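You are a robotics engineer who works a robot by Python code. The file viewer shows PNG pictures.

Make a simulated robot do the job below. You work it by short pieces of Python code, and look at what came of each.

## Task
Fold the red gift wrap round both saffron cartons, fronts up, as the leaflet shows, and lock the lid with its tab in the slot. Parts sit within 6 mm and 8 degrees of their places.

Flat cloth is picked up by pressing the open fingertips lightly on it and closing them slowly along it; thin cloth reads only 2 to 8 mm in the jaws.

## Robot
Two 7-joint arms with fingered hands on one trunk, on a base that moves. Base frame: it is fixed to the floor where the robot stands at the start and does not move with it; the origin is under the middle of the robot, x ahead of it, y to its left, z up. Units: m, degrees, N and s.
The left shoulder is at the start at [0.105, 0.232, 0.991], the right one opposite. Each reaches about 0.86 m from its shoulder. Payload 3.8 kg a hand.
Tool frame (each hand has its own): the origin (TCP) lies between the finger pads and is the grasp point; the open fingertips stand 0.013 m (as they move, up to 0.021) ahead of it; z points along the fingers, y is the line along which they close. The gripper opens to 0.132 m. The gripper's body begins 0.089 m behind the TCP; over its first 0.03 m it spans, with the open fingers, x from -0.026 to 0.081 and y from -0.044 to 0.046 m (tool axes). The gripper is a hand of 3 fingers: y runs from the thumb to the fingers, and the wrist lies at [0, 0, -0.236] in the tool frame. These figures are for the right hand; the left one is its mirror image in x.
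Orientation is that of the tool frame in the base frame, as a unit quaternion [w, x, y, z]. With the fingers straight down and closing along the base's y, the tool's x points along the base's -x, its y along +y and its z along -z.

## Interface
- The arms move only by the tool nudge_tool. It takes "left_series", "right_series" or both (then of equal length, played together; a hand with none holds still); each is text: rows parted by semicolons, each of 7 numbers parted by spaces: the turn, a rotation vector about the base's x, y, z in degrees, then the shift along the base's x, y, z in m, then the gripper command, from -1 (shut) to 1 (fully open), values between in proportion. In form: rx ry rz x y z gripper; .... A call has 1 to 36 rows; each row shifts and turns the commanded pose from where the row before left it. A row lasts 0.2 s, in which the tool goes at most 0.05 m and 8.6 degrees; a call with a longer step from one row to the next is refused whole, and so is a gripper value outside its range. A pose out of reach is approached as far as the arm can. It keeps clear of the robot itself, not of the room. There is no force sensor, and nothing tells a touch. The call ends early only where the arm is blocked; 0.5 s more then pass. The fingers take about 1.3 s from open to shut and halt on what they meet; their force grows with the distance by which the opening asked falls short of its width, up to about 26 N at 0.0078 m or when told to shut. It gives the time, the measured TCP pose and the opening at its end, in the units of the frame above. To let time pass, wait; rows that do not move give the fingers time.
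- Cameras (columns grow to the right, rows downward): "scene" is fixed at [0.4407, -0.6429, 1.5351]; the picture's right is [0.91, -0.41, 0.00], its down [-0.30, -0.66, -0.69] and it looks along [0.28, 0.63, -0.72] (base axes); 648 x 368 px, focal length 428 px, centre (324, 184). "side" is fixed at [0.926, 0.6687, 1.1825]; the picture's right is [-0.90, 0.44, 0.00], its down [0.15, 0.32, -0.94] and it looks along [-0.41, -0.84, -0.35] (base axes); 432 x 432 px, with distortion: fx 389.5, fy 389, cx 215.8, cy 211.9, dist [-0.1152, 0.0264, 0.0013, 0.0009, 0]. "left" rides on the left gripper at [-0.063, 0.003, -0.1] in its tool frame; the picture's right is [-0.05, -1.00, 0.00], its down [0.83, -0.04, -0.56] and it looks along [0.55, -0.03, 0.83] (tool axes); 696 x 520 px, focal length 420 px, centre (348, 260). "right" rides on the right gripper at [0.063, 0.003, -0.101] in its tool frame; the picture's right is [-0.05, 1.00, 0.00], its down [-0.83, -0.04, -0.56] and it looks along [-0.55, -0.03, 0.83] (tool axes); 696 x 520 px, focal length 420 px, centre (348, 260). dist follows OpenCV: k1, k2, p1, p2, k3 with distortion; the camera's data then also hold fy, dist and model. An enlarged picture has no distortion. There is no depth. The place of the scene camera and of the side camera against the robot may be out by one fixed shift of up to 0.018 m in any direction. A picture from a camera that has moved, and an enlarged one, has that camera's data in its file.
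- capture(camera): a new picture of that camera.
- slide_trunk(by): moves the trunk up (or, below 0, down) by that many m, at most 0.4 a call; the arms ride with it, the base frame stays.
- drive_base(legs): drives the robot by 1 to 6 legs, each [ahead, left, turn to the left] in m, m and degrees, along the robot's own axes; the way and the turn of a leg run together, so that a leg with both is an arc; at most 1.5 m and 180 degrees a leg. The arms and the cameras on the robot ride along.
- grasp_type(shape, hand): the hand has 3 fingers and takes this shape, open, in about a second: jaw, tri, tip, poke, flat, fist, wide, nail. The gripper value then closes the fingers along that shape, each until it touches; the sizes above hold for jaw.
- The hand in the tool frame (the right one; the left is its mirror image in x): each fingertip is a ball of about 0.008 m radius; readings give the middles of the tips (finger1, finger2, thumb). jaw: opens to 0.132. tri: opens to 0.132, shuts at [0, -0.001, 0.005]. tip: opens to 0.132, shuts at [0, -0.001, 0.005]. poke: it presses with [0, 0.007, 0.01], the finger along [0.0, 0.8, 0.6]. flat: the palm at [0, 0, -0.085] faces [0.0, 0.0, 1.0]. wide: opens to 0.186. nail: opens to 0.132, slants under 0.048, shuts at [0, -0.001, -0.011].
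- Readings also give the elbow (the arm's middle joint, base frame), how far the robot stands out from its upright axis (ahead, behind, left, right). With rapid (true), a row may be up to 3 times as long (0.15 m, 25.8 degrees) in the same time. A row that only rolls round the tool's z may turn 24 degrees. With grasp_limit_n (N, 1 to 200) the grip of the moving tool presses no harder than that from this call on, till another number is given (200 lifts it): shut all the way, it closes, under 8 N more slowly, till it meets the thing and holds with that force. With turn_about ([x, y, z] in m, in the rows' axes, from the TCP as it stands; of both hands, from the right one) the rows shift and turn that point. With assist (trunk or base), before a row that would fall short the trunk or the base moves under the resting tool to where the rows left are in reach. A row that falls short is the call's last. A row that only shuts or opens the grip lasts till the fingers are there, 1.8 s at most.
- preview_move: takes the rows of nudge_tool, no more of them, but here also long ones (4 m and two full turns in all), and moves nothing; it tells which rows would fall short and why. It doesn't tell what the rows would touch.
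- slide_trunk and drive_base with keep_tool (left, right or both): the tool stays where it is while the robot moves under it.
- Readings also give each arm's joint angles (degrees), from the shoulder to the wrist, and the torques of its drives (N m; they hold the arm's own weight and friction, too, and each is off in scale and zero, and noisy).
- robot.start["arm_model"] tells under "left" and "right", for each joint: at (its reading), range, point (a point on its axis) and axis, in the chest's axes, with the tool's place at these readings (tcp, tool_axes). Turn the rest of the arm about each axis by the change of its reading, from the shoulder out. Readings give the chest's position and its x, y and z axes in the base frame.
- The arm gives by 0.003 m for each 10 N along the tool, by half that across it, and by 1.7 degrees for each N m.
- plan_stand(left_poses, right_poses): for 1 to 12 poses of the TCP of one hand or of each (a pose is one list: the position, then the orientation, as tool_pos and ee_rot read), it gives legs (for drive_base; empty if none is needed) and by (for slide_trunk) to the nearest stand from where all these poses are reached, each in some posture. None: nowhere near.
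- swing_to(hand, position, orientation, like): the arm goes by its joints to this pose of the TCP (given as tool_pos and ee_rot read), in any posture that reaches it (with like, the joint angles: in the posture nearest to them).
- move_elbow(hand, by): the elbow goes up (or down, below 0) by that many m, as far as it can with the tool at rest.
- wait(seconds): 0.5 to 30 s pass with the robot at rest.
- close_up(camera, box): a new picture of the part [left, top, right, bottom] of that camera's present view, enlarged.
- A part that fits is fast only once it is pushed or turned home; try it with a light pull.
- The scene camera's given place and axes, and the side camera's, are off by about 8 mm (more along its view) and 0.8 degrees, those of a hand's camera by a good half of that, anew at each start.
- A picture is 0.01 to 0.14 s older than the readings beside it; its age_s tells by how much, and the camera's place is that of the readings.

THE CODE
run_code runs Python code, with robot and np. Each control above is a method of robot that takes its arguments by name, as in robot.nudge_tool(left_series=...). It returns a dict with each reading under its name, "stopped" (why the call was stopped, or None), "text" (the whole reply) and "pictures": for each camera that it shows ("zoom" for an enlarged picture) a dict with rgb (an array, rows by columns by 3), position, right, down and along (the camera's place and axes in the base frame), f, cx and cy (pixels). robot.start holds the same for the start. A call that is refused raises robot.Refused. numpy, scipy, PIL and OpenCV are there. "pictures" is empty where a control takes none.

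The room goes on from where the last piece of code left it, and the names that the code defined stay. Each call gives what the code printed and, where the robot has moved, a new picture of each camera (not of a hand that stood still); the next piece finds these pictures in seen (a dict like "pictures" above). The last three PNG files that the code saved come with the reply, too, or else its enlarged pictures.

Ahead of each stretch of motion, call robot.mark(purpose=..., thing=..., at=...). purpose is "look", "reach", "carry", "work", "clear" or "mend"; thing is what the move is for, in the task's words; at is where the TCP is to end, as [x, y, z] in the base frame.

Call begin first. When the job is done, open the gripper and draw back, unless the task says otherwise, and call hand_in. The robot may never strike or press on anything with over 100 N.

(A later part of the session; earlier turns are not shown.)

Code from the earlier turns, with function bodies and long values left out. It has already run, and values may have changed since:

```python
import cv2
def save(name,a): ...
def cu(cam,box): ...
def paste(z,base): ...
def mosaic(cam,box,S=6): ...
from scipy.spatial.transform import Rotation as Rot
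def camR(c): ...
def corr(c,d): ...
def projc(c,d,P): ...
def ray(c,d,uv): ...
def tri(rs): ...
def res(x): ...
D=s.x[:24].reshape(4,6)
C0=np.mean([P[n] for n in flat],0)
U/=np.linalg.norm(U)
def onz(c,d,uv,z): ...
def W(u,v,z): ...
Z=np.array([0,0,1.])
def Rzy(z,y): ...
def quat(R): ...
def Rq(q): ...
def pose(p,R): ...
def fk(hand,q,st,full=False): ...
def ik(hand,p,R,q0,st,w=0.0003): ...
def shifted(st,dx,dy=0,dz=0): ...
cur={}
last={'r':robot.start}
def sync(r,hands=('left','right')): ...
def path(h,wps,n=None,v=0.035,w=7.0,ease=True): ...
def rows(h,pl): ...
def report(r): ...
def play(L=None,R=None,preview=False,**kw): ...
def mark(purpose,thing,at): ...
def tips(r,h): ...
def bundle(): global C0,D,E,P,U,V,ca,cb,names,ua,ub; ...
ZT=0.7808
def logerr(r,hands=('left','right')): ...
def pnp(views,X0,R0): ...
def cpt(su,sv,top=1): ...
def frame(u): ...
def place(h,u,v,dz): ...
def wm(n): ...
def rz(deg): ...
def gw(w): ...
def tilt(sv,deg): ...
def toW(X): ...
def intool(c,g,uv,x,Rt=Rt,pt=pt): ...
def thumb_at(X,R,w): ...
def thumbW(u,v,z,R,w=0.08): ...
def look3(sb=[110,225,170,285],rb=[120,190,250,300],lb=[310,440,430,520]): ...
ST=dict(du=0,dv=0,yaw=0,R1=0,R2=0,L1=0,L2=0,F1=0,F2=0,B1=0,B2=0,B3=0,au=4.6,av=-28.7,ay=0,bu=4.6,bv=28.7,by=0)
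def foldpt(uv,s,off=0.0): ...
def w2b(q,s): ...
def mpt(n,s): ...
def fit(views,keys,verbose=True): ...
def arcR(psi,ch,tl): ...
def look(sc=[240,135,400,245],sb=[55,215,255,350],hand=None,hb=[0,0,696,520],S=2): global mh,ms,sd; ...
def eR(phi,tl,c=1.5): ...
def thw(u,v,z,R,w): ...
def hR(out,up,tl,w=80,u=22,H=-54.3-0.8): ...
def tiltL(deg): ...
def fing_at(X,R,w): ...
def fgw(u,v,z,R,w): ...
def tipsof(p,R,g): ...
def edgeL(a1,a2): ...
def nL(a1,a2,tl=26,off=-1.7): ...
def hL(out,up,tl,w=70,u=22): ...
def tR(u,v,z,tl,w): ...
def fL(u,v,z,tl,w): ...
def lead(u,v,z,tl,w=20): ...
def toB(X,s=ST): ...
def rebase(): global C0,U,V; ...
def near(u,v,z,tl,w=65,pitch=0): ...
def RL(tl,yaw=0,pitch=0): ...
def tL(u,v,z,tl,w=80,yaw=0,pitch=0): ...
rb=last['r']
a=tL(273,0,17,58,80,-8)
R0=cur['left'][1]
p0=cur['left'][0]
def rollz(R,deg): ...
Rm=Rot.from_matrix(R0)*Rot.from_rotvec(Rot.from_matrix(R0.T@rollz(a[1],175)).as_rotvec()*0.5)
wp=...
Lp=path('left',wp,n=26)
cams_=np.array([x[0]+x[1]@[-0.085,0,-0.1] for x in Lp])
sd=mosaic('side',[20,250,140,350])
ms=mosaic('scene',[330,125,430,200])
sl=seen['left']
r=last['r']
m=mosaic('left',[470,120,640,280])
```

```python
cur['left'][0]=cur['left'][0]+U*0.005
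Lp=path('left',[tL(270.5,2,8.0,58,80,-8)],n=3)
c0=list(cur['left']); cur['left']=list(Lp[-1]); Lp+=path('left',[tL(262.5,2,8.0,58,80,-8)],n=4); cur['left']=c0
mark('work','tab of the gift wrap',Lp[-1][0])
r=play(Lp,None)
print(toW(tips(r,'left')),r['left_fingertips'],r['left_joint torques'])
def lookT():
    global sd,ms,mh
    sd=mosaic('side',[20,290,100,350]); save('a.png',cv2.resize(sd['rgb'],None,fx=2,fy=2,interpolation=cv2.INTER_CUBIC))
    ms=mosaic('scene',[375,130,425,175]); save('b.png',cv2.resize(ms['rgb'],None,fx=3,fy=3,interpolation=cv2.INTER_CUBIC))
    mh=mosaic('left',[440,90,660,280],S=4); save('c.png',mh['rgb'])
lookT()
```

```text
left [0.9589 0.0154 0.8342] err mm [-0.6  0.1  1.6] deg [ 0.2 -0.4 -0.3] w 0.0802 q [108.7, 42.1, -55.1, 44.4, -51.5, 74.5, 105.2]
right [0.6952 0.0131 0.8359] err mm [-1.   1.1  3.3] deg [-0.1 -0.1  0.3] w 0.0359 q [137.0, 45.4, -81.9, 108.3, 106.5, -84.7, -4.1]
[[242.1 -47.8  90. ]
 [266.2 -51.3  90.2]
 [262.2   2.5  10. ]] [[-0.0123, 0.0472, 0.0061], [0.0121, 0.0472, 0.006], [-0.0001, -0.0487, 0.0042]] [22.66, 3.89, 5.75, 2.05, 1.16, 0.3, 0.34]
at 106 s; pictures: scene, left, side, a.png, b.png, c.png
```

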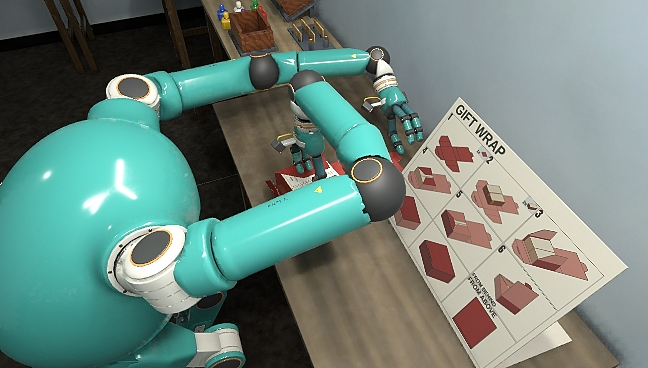

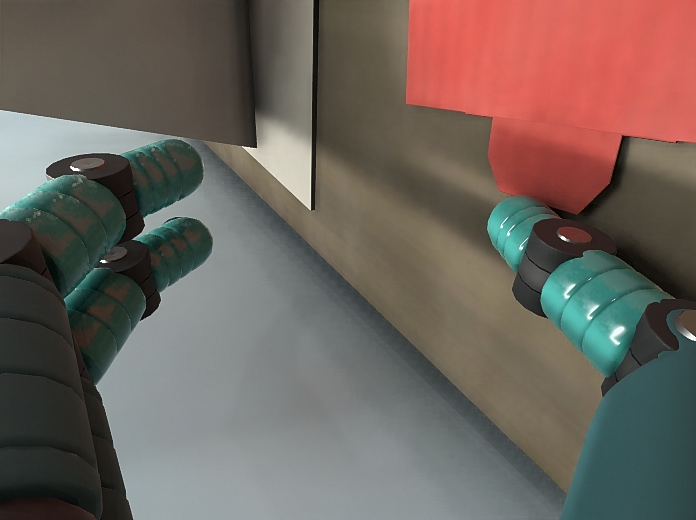

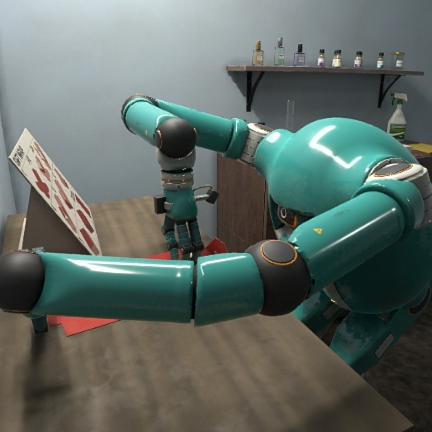

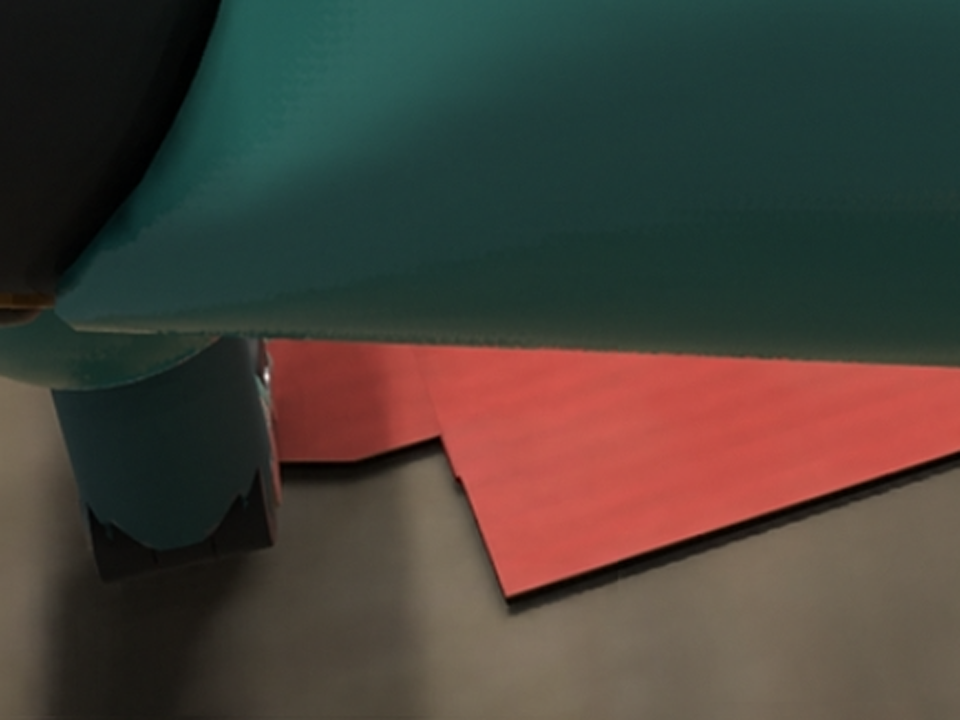

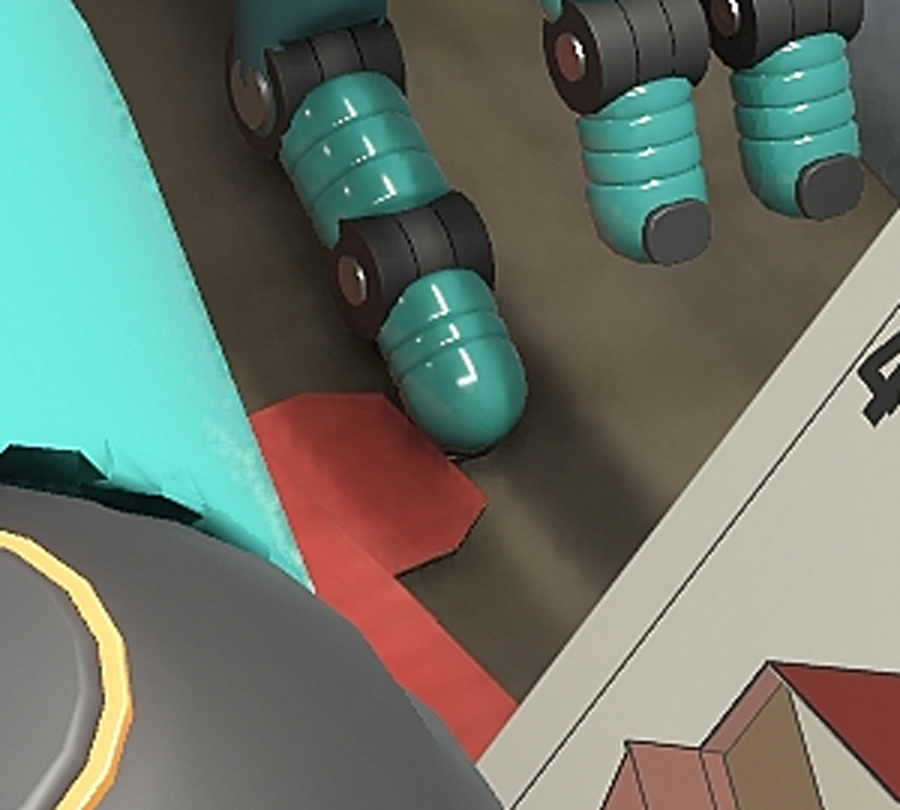

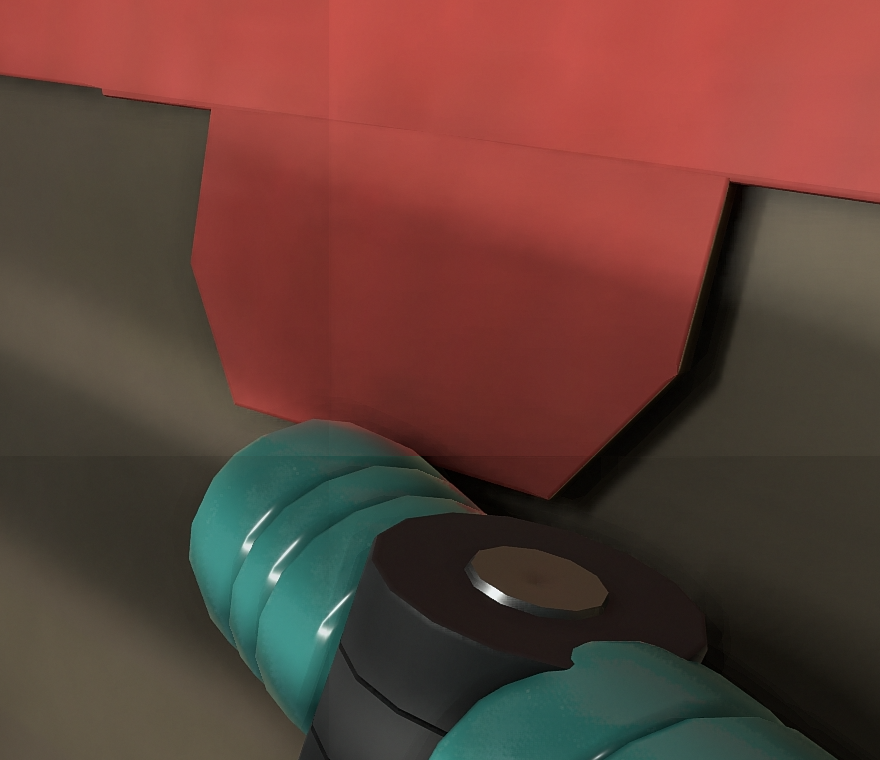

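```python
sl=seen['left']; r=last['r']
fit([(sd,1,dict(lidL=(253.5,298.5),t0L=(220,218),t1L=(180,230))),(ms,0,dict(tL=(128,131),tR=(162,167),t1R=(152,183),t0R=(132,192),t1L=(101,131)))],['du','dv','yaw','B1'])
print('tab tip',toW(mpt('tL',ST)),toW(mpt('tR',ST)),'hinge',toW(mpt('t0L',ST)))
for z in (1.1,2.5): print({n:toW(onz(mh,D[3],uv,ZT+z/1000))[0].tolist() for n,uv in dict(tR=(235,404),tL=(548,498),t0R=(211,109),t0L=(728,180)).items()})
print([toW(onz(ms,D[0],(156,132),ZT+z)) for z in (0.0095,)])
m=mosaic('left',[510,175,590,235]); save('a.png',cv2.resize(m['rgb'],None,fx=2,fy=2,interpolation=cv2.INTER_CUBIC))
m=mosaic('right',[0,0,696,520],S=1) if False else None
save('b.png',robot.capture(camera='right')['pictures']['right']['rgb'])
```

```text
{'du': -2.3, 'dv': -0.1, 'yaw': 0.3, 'B1': 0.3} rms 1.14
{'t1L': [-3, 1]}
{}
tab tip [[258.2  14.1   2.3]] [[258.3 -11.9   2.3]] hinge [[236.1  20.    2.1]]
{'tR': [256.8, -12.4, 1.1], 'tL': [256.7, 13.5, 1.1], 't0R': [235.2, -18.2, 1.1], 't0L': [235.2, 19.6, 1.1]}
{'tR': [256.2, -11.3, 2.5], 'tL': [256.1, 14.2, 2.5], 't0R': [235.0, -17.1, 2.5], 't0L': [234.9, 20.3, 2.5]}
[array([[263.3,   1.6,   9.5]])]
at 106 s; pictures: a.png, b.png
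```

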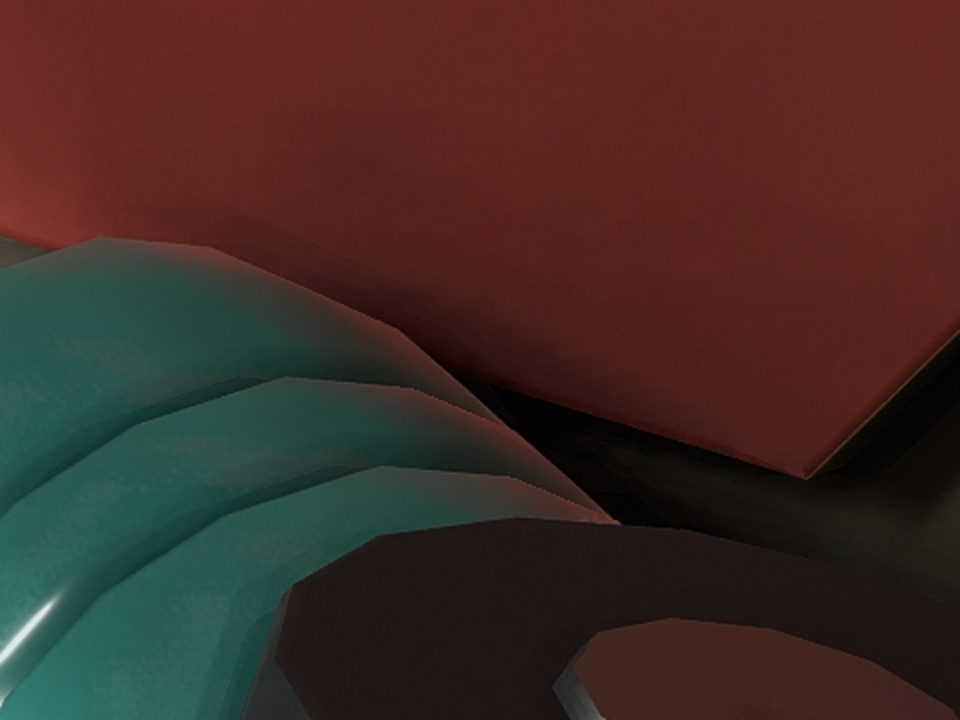

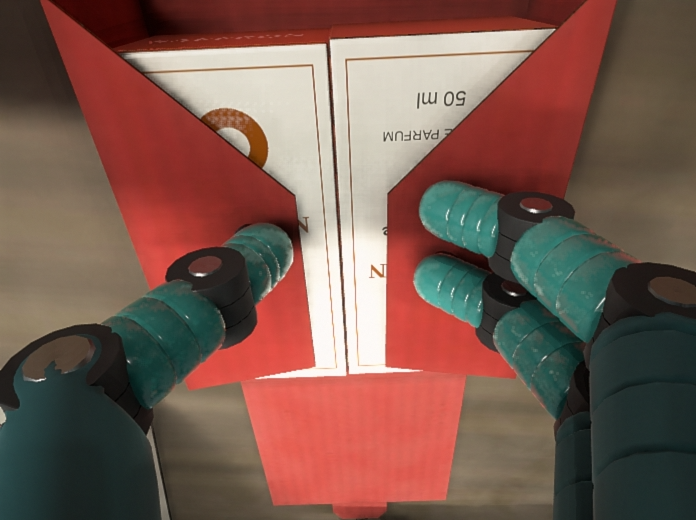

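```python
HU,HZ=236.0,1.5
def tabp(phi,l,ex=0.0,v=2):
    a=np.radians(phi); c=np.array([HU+(22-l)*np.cos(a)+0.55*np.sin(a),HZ+(22-l)*np.sin(a)-0.55*np.cos(a)])
    return tL(c[0]+4.3-ex,v,c[1]+9.5-0.8,58,80,-8)
def tabq(phi,ex):
    a=np.radians(phi); return tL(HU+22*np.cos(a)+4.5-ex,2,HZ+22*np.sin(a)+6.9,58,80,-8)
Lp=path('left',[tabq(6,0.5),tabq(15,1.0),tabq(30,1.4),tabq(45,1.5),tabq(58,1.5),tabq(70,1.5)],n=12)
mark('work','tab of the gift wrap',Lp[-1][0])
r=play(Lp,None)
print(toW(tips(r,'left')),r['left_fingertips'],r['left_joint torques'])
lookT()
```

```text
left [0.9398 0.0136 0.8551] err mm [-3.8 -0.1  1.5] deg [ 0.2 -0.4 -0.3] w 0.0803 q [108.1, 46.5, -54.9, 54.1, -51.5, 71.8, 110.9]
right [0.6952 0.0131 0.8359] err mm [-1.   1.1  3.3] deg [-0.1 -0.1  0.3] w 0.0359 q [137.0, 45.4, -81.9, 108.3, 106.5, -84.7, -4.1]
[[222.9 -47.8 110.9]
 [247.  -51.2 111.1]
 [243.    2.5  30.9]] [[-0.0123, 0.0472, 0.0061], [0.0121, 0.0472, 0.006], [-0.0001, -0.0487, 0.0042]] [21.57, 4.39, 6.33, 1.35, 1.1, 0.16, 0.29]
at 108 s; pictures: scene, left, side, a.png, b.png, c.png
```

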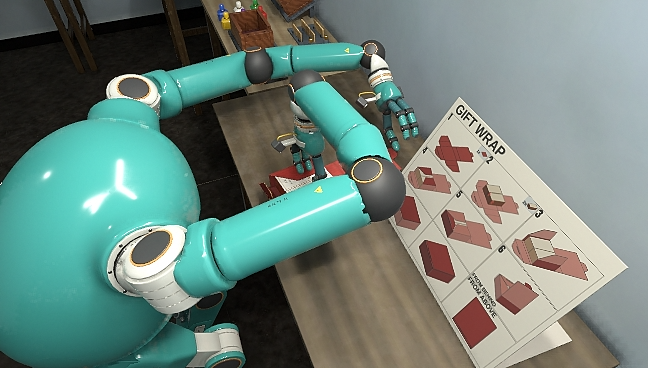

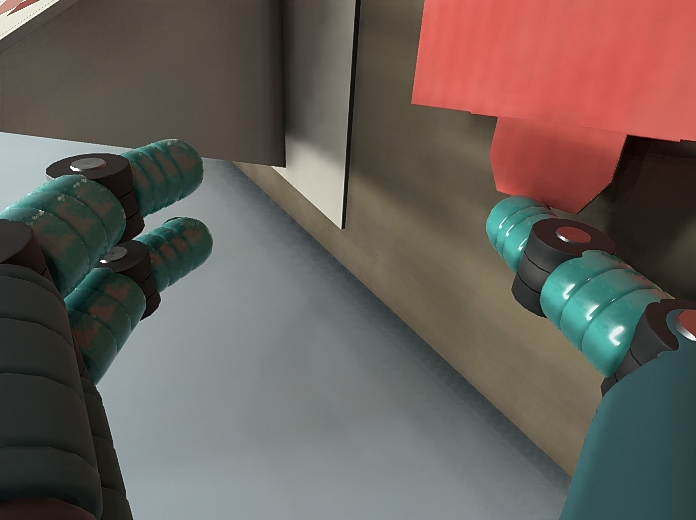

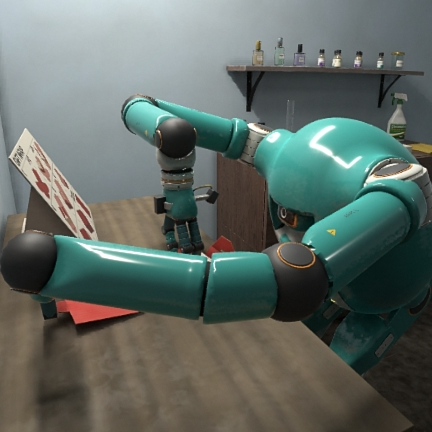

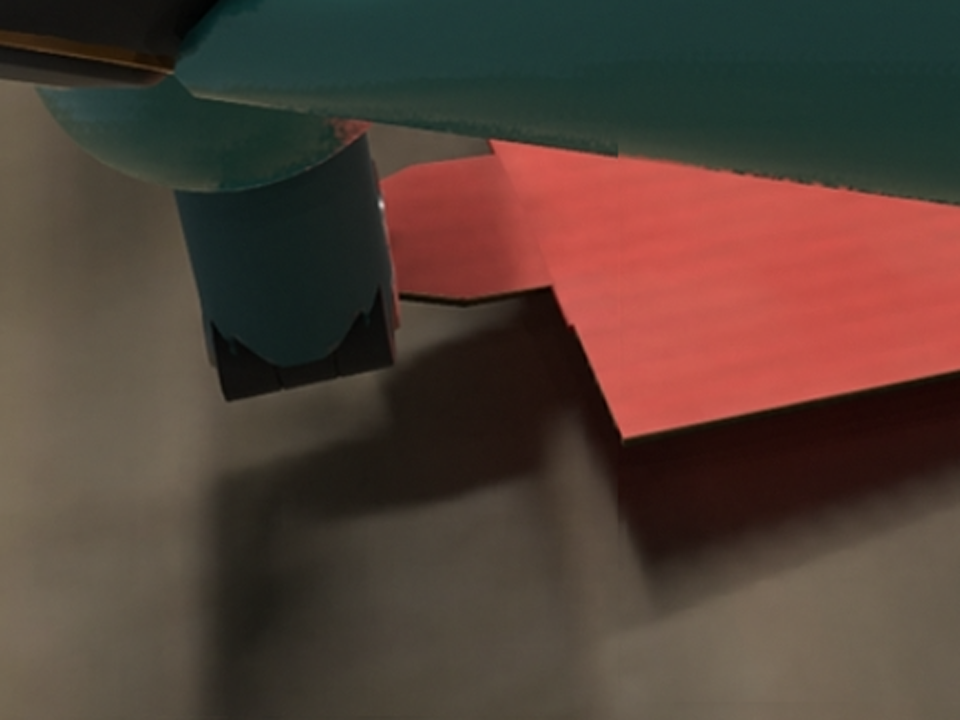

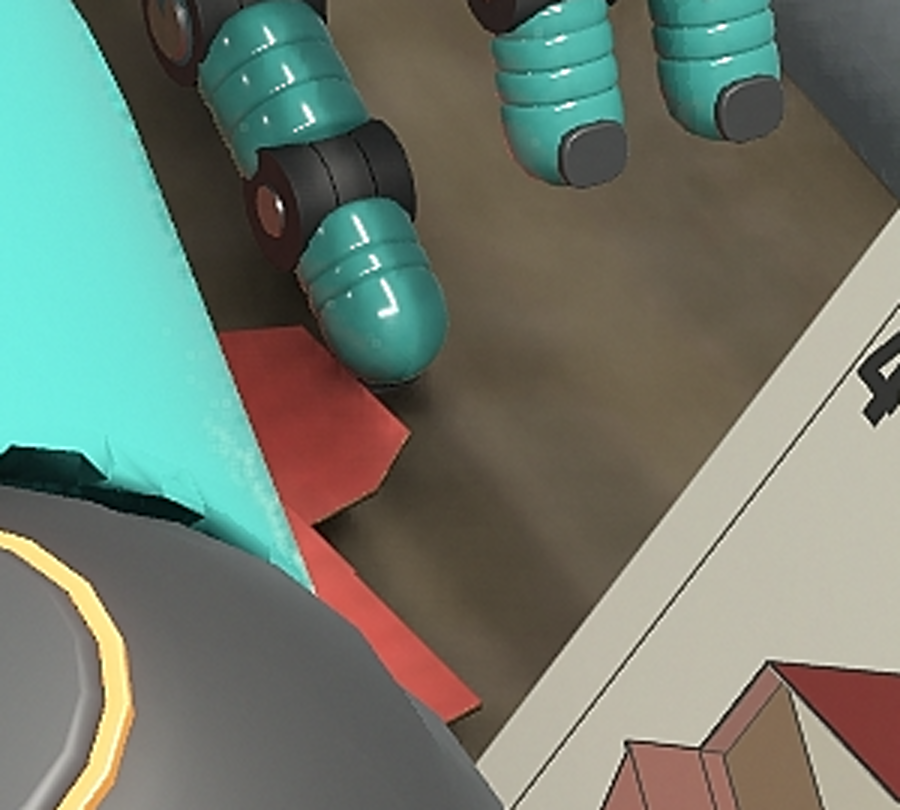

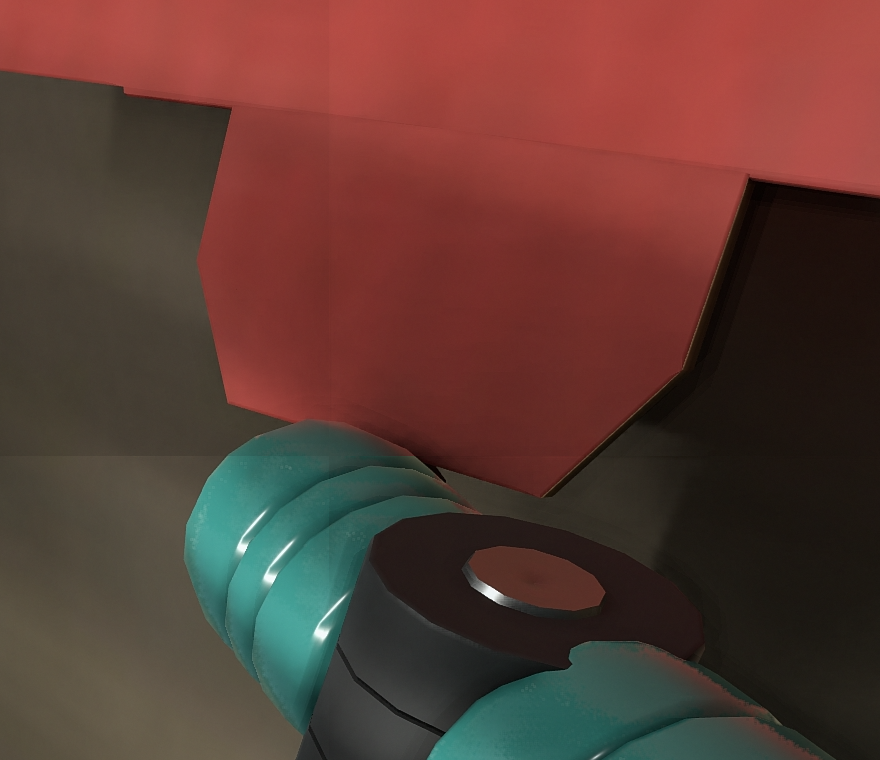

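```python
sr=robot.capture(camera='right')['pictures']['right']; save('a.png',sr['rgb'])
ms2=mosaic('scene',[250,140,340,215]); save('b.png',ms2['rgb'])
sd2=mosaic('side',[150,215,260,275]); save('c.png',sd2['rgb'])
fit([(sd,1,dict(lidL=(311.5,219),t0L=(276,143),t1L=(233,150))),(ms,0,dict(tL=(101,109),tR=(136.5,144),t1R=(126,164),t0R=(105,175),lidR=(160.5,235)))],['du','dv','yaw','B1','B3'])
print('tab tip',toW(mpt('tL',ST)),toW(mpt('tR',ST)),'hinge',toW(mpt('t0L',ST)),[toW(onz(ms,D[0],(129.5,107),ZT+z)) for z in (0.030,)])
```

```text
{'du': -18.3, 'dv': -0.8, 'yaw': 0.3, 'B1': 6.3, 'B3': 2.7} rms 0.69
{}
{}
tab tip [[240.7  13.5  23.5]] [[240.8 -12.5  23.5]] hinge [[219.   19.4  20.1]] [array([[247.1,   3. ,  30. ]])]
at 108 s; pictures: a.png, b.png, c.png
```

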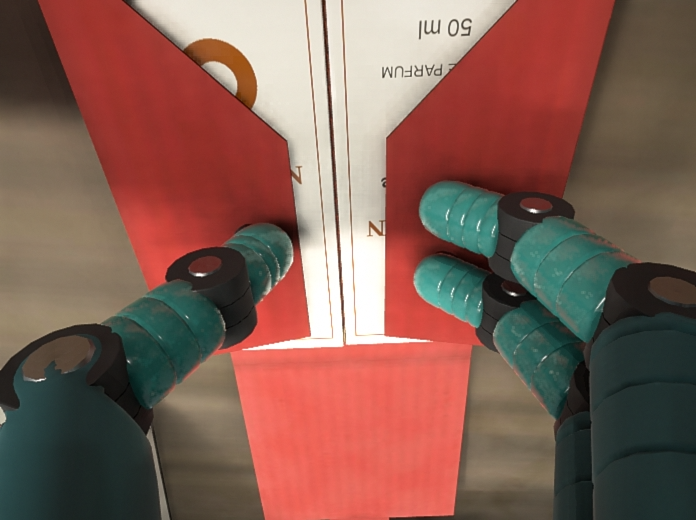

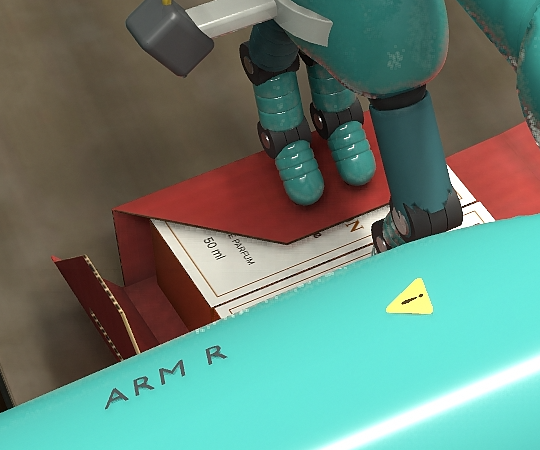

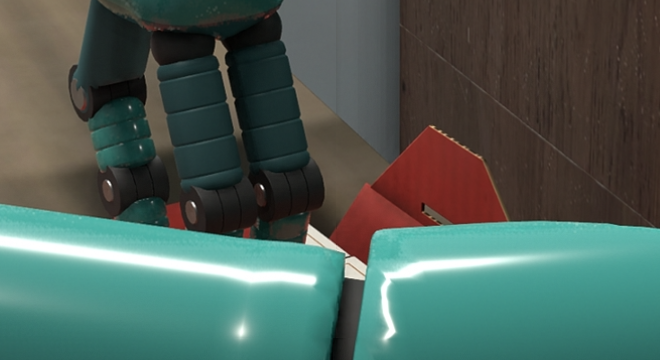

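```python
Rp=path('right',[(cur['right'][0]-Z*0.0045,None)],n=3)
Lp=[tuple(cur['left'])]*4+path('left',[tL(236.5,2,28.8,58,80,-8)],n=6)
mark('work','tab of the gift wrap',Lp[-1][0])
r=play(Lp,Rp)
print(toW(tips(r,'left')),r['left_fingertips'],r['left_joint torques'],toW(tips(r,'right')),r['right_joint torques'])
lookT()
```

```text
left [0.9331 0.0126 0.8542] err mm [-0.5 -0.2  0.8] deg [-0.1 -0.2 -0.2] w 0.0804 q [107.0, 48.2, -54.9, 58.5, -51.6, 70.1, 112.8]
right [0.6954 0.0126 0.8351] err mm [-0.8  0.6  7. ] deg [-0.4 -0.2  0.3] w 0.0365 q [136.9, 45.3, -82.0, 108.3, 106.3, -84.8, -3.9]
[[216.3 -48.  110.2]
 [240.4 -51.4 110.3]
 [236.1   2.   29.9]] [[-0.0123, 0.0472, 0.0061], [0.0121, 0.0472, 0.006], [-0.0001, -0.0487, 0.0042]] [21.21, 4.89, 6.9, 1.31, 0.9, -0.09, 0.19] [[-16.5  27.5  49. ]
 [  8.1  27.5  49.8]
 [ -4.  -23.9  50.9]] [10.91, 1.1, 4.05, -0.78, -0.1, 0.6, 0.07]
at 111 s; pictures: scene, left, side, a.png, b.png, c.png
```

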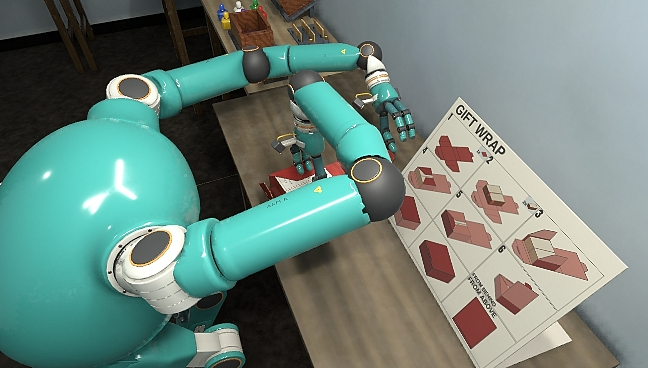

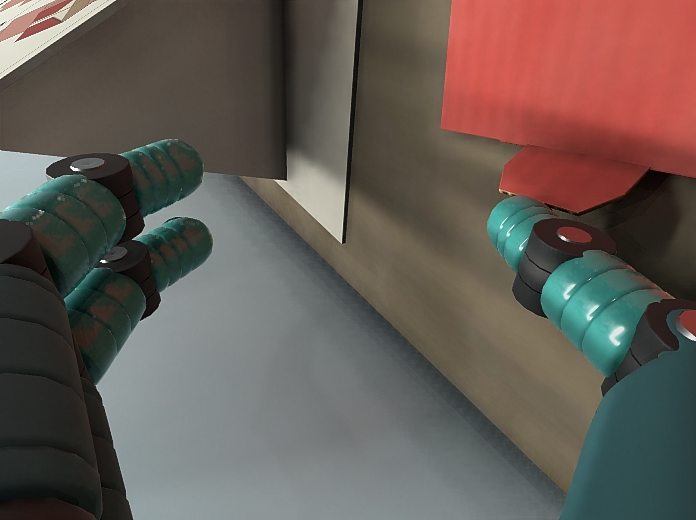

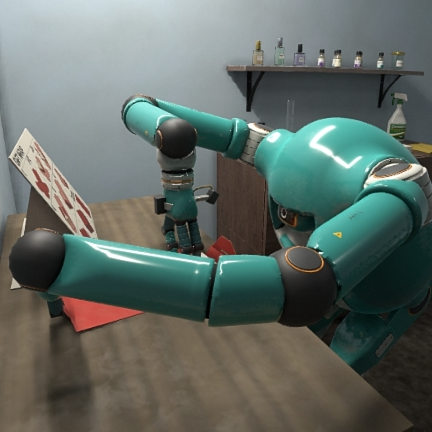

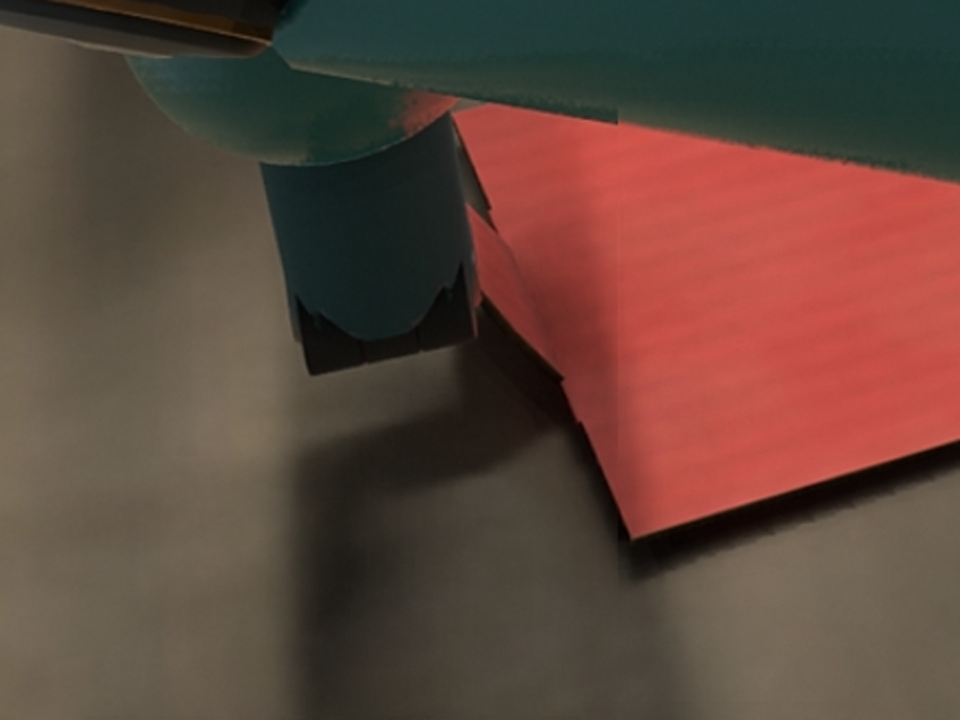

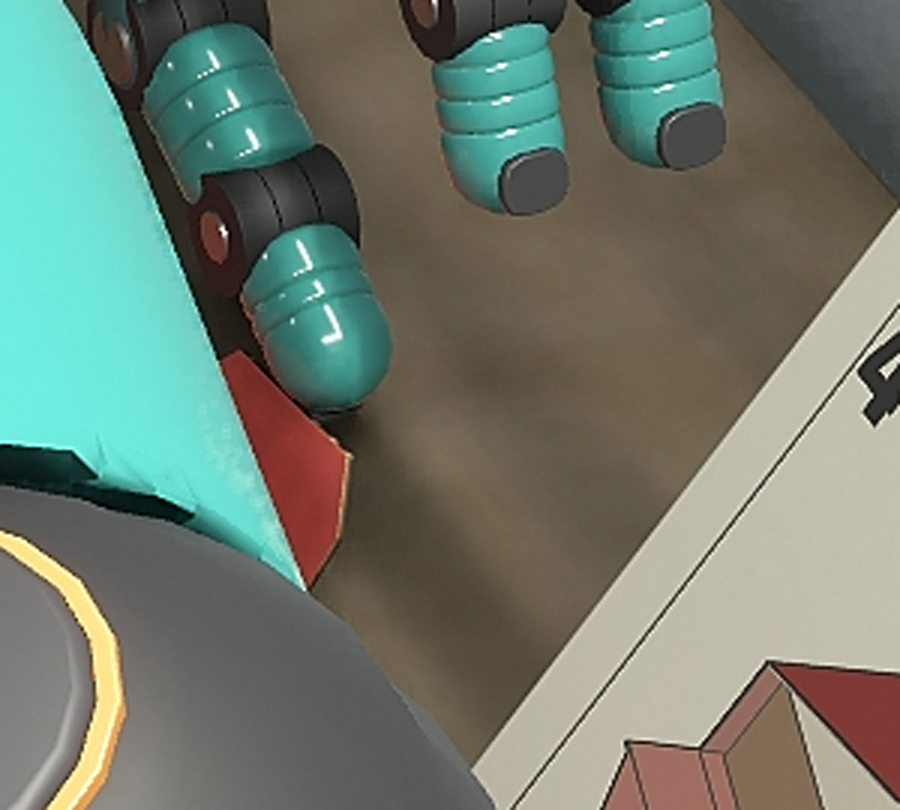

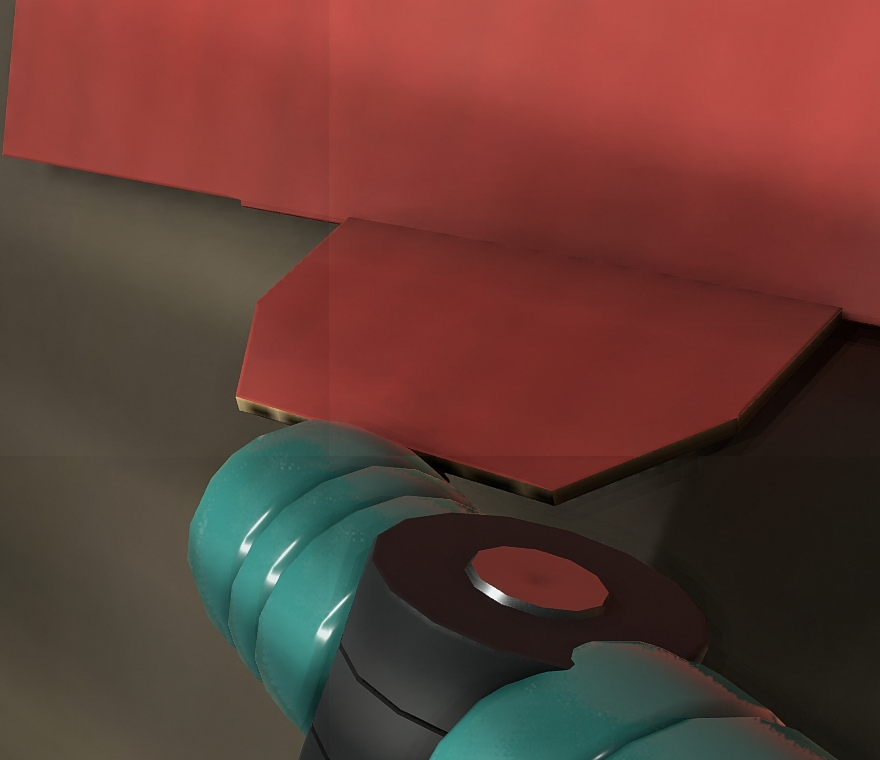

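```python
ST.update(B3=55,B1=1.5)
fit([(sd,1,dict(lidL=(316,269.5),t0L=(281.5,188.5),lidR=(226,57))),(ms,0,dict(tL=(80,117),tR=(116,152),t1R=(114,175)))],['du','dv','yaw','B1','B3'])
print('tab tip',toW(mpt('tL',ST)),'hinge',toW(mpt('t0L',ST)))
HU,HZ=238.5+ST['du'],1.0
def tabp(phi,l,v=2):
    a=np.radians(phi); c=np.array([HU+(22-l)*np.cos(a)+0.55*np.sin(a),HZ+(22-l)*np.sin(a)-0.55*np.cos(a)])
    return tL(c[0]+4.5,v,c[1]+9.5-1.0,58,80,-8)
wp=[tL(HU+10,2,28.8,58,80,-8),tabp(90,2.5),tabp(105,3.5),tabp(120,5),tabp(135,6.5)]
Lp=path('left',wp,n=11)
mark('work','tab of the gift wrap',Lp[-1][0])
r=play(Lp,None)
print(toW(tips(r,'left')),r['left_fingertips'],r['left_joint torques'])
lookT()
```

```text
{'du': -18.6, 'dv': -0.2, 'yaw': 0.3, 'B1': 1.3, 'B3': 59.9} rms 1.35
{}
{'t1R': [-1, 4]}
tab tip [[229.9  13.9  24. ]] hinge [[219.8  19.9   5. ]]
left [0.9085 0.0101 0.8468] err mm [-2.6 -0.5  1.4] deg [ 0.1 -0.2 -0.1] w 0.0802 q [104.1, 51.6, -54.9, 67.7, -52.1, 65.9, 116.2]
right [0.6954 0.0127 0.8351] err mm [-0.8  0.7  7. ] deg [-0.4 -0.3  0.3] w 0.0365 q [136.9, 45.3, -82.0, 108.3, 106.3, -84.8, -3.9]
[[191.6 -48.3 102.7]
 [215.8 -51.7 102.8]
 [211.3   2.   22.5]] [[-0.0123, 0.0472, 0.0061], [0.0121, 0.0472, 0.006], [-0.0001, -0.0487, 0.0042]] [20.8, 4.99, 7.76, 0.85, 0.67, -0.17, 0.12]
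at 113 s; pictures: scene, left, side, a.png, b.png, c.png
```

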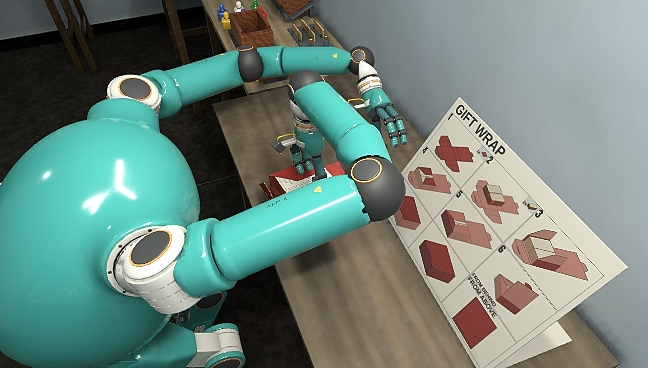

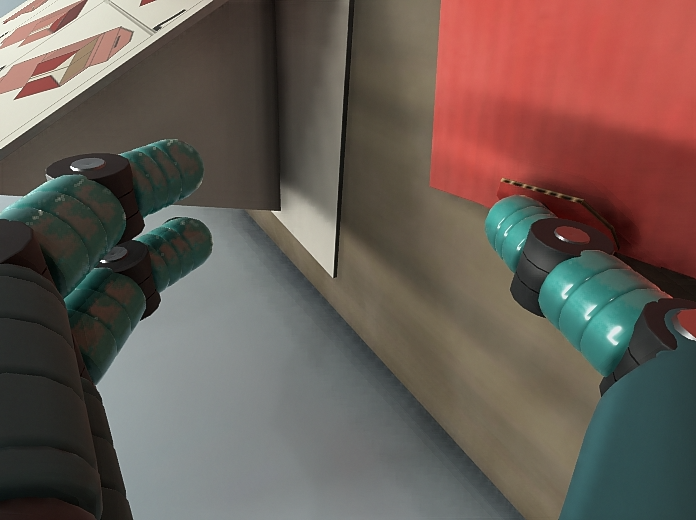

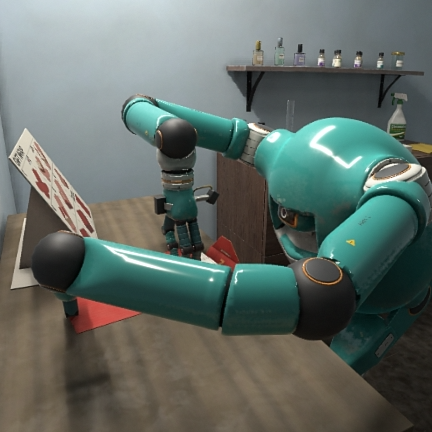

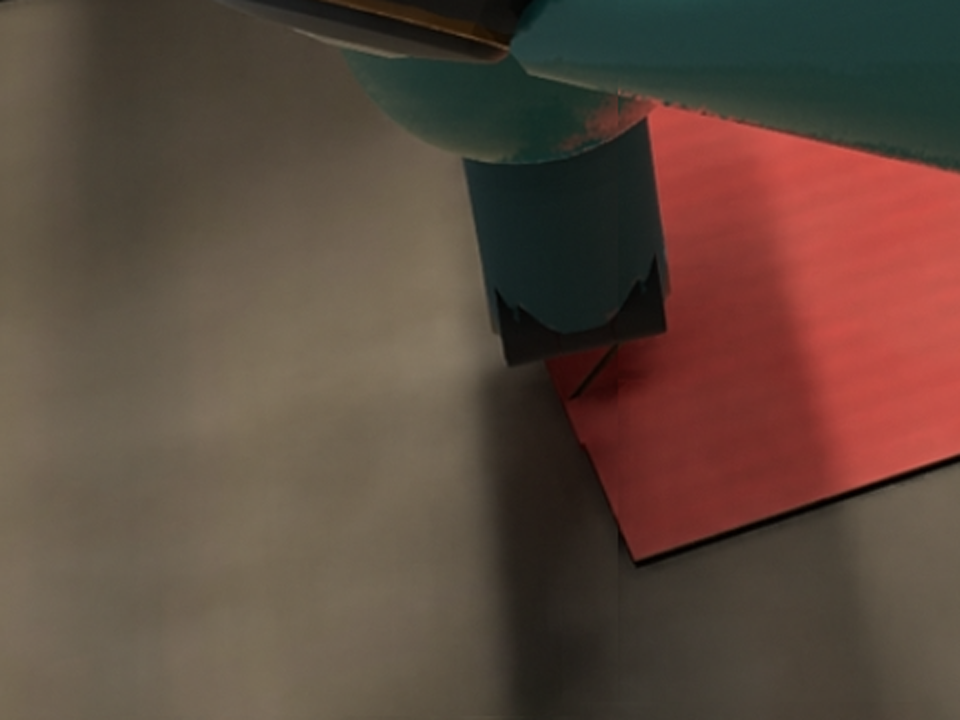

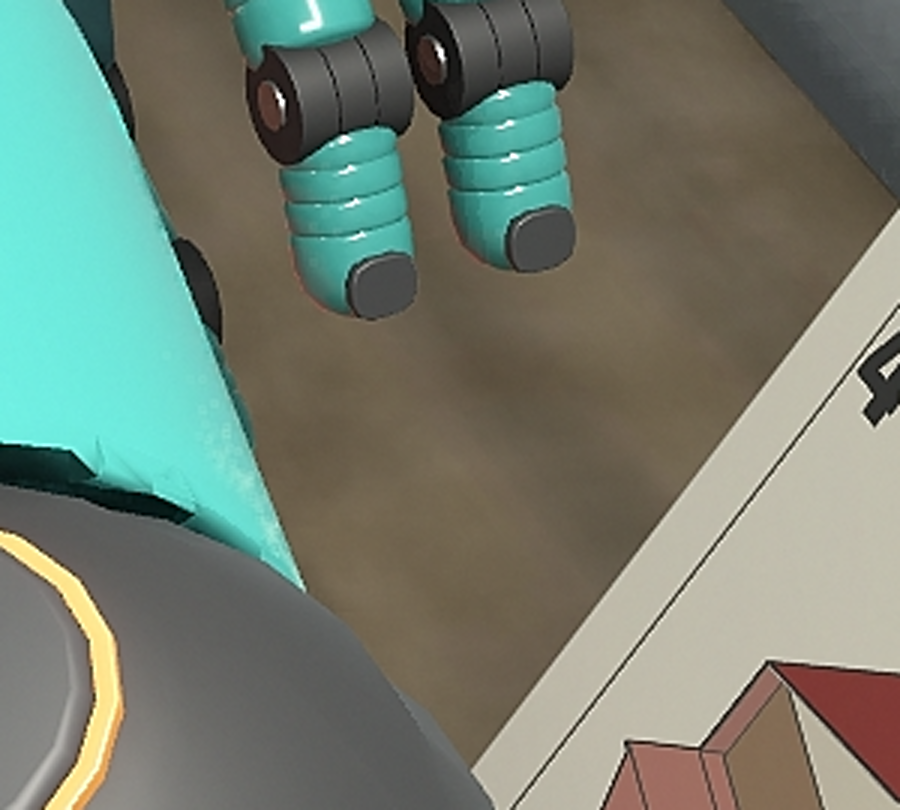

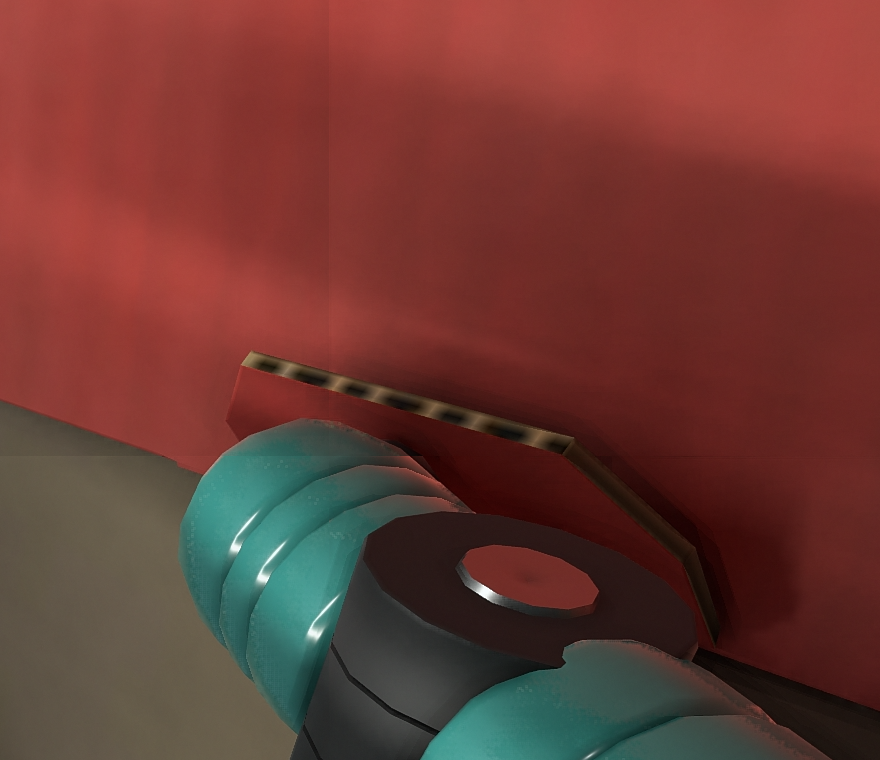

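```python
Lp=path('left',[tabp(145,6.5),tabp(156,6.5)],n=4)
r=play(Lp,None)
print(toW(tips(r,'left')),r['left_fingertips'],r['left_joint torques'])
lookT()
```

```text
left [0.9055 0.0102 0.8408] err mm [-2.2 -0.1 -0.1] deg [ 0.1 -0.2 -0.1] w 0.0803 q [103.3, 52.2, -55.0, 69.3, -52.3, 64.9, 116.4]
right [0.6954 0.0127 0.8351] err mm [-0.8  0.7  7. ] deg [-0.4 -0.3  0.3] w 0.0365 q [136.9, 45.3, -82.0, 108.3, 106.3, -84.8, -3.9]
[[188.6 -47.9  96.7]
 [212.8 -51.3  96.8]
 [209.1   3.8  15.7]] [[-0.0123, 0.0472, 0.0061], [0.0121, 0.0472, 0.006], [0.0004, -0.0502, 0.0033]] [20.38, 5.13, 7.7, 1.22, 0.75, -0.27, 0.18]
at 115 s; pictures: scene, left, side, a.png, b.png, c.png
```

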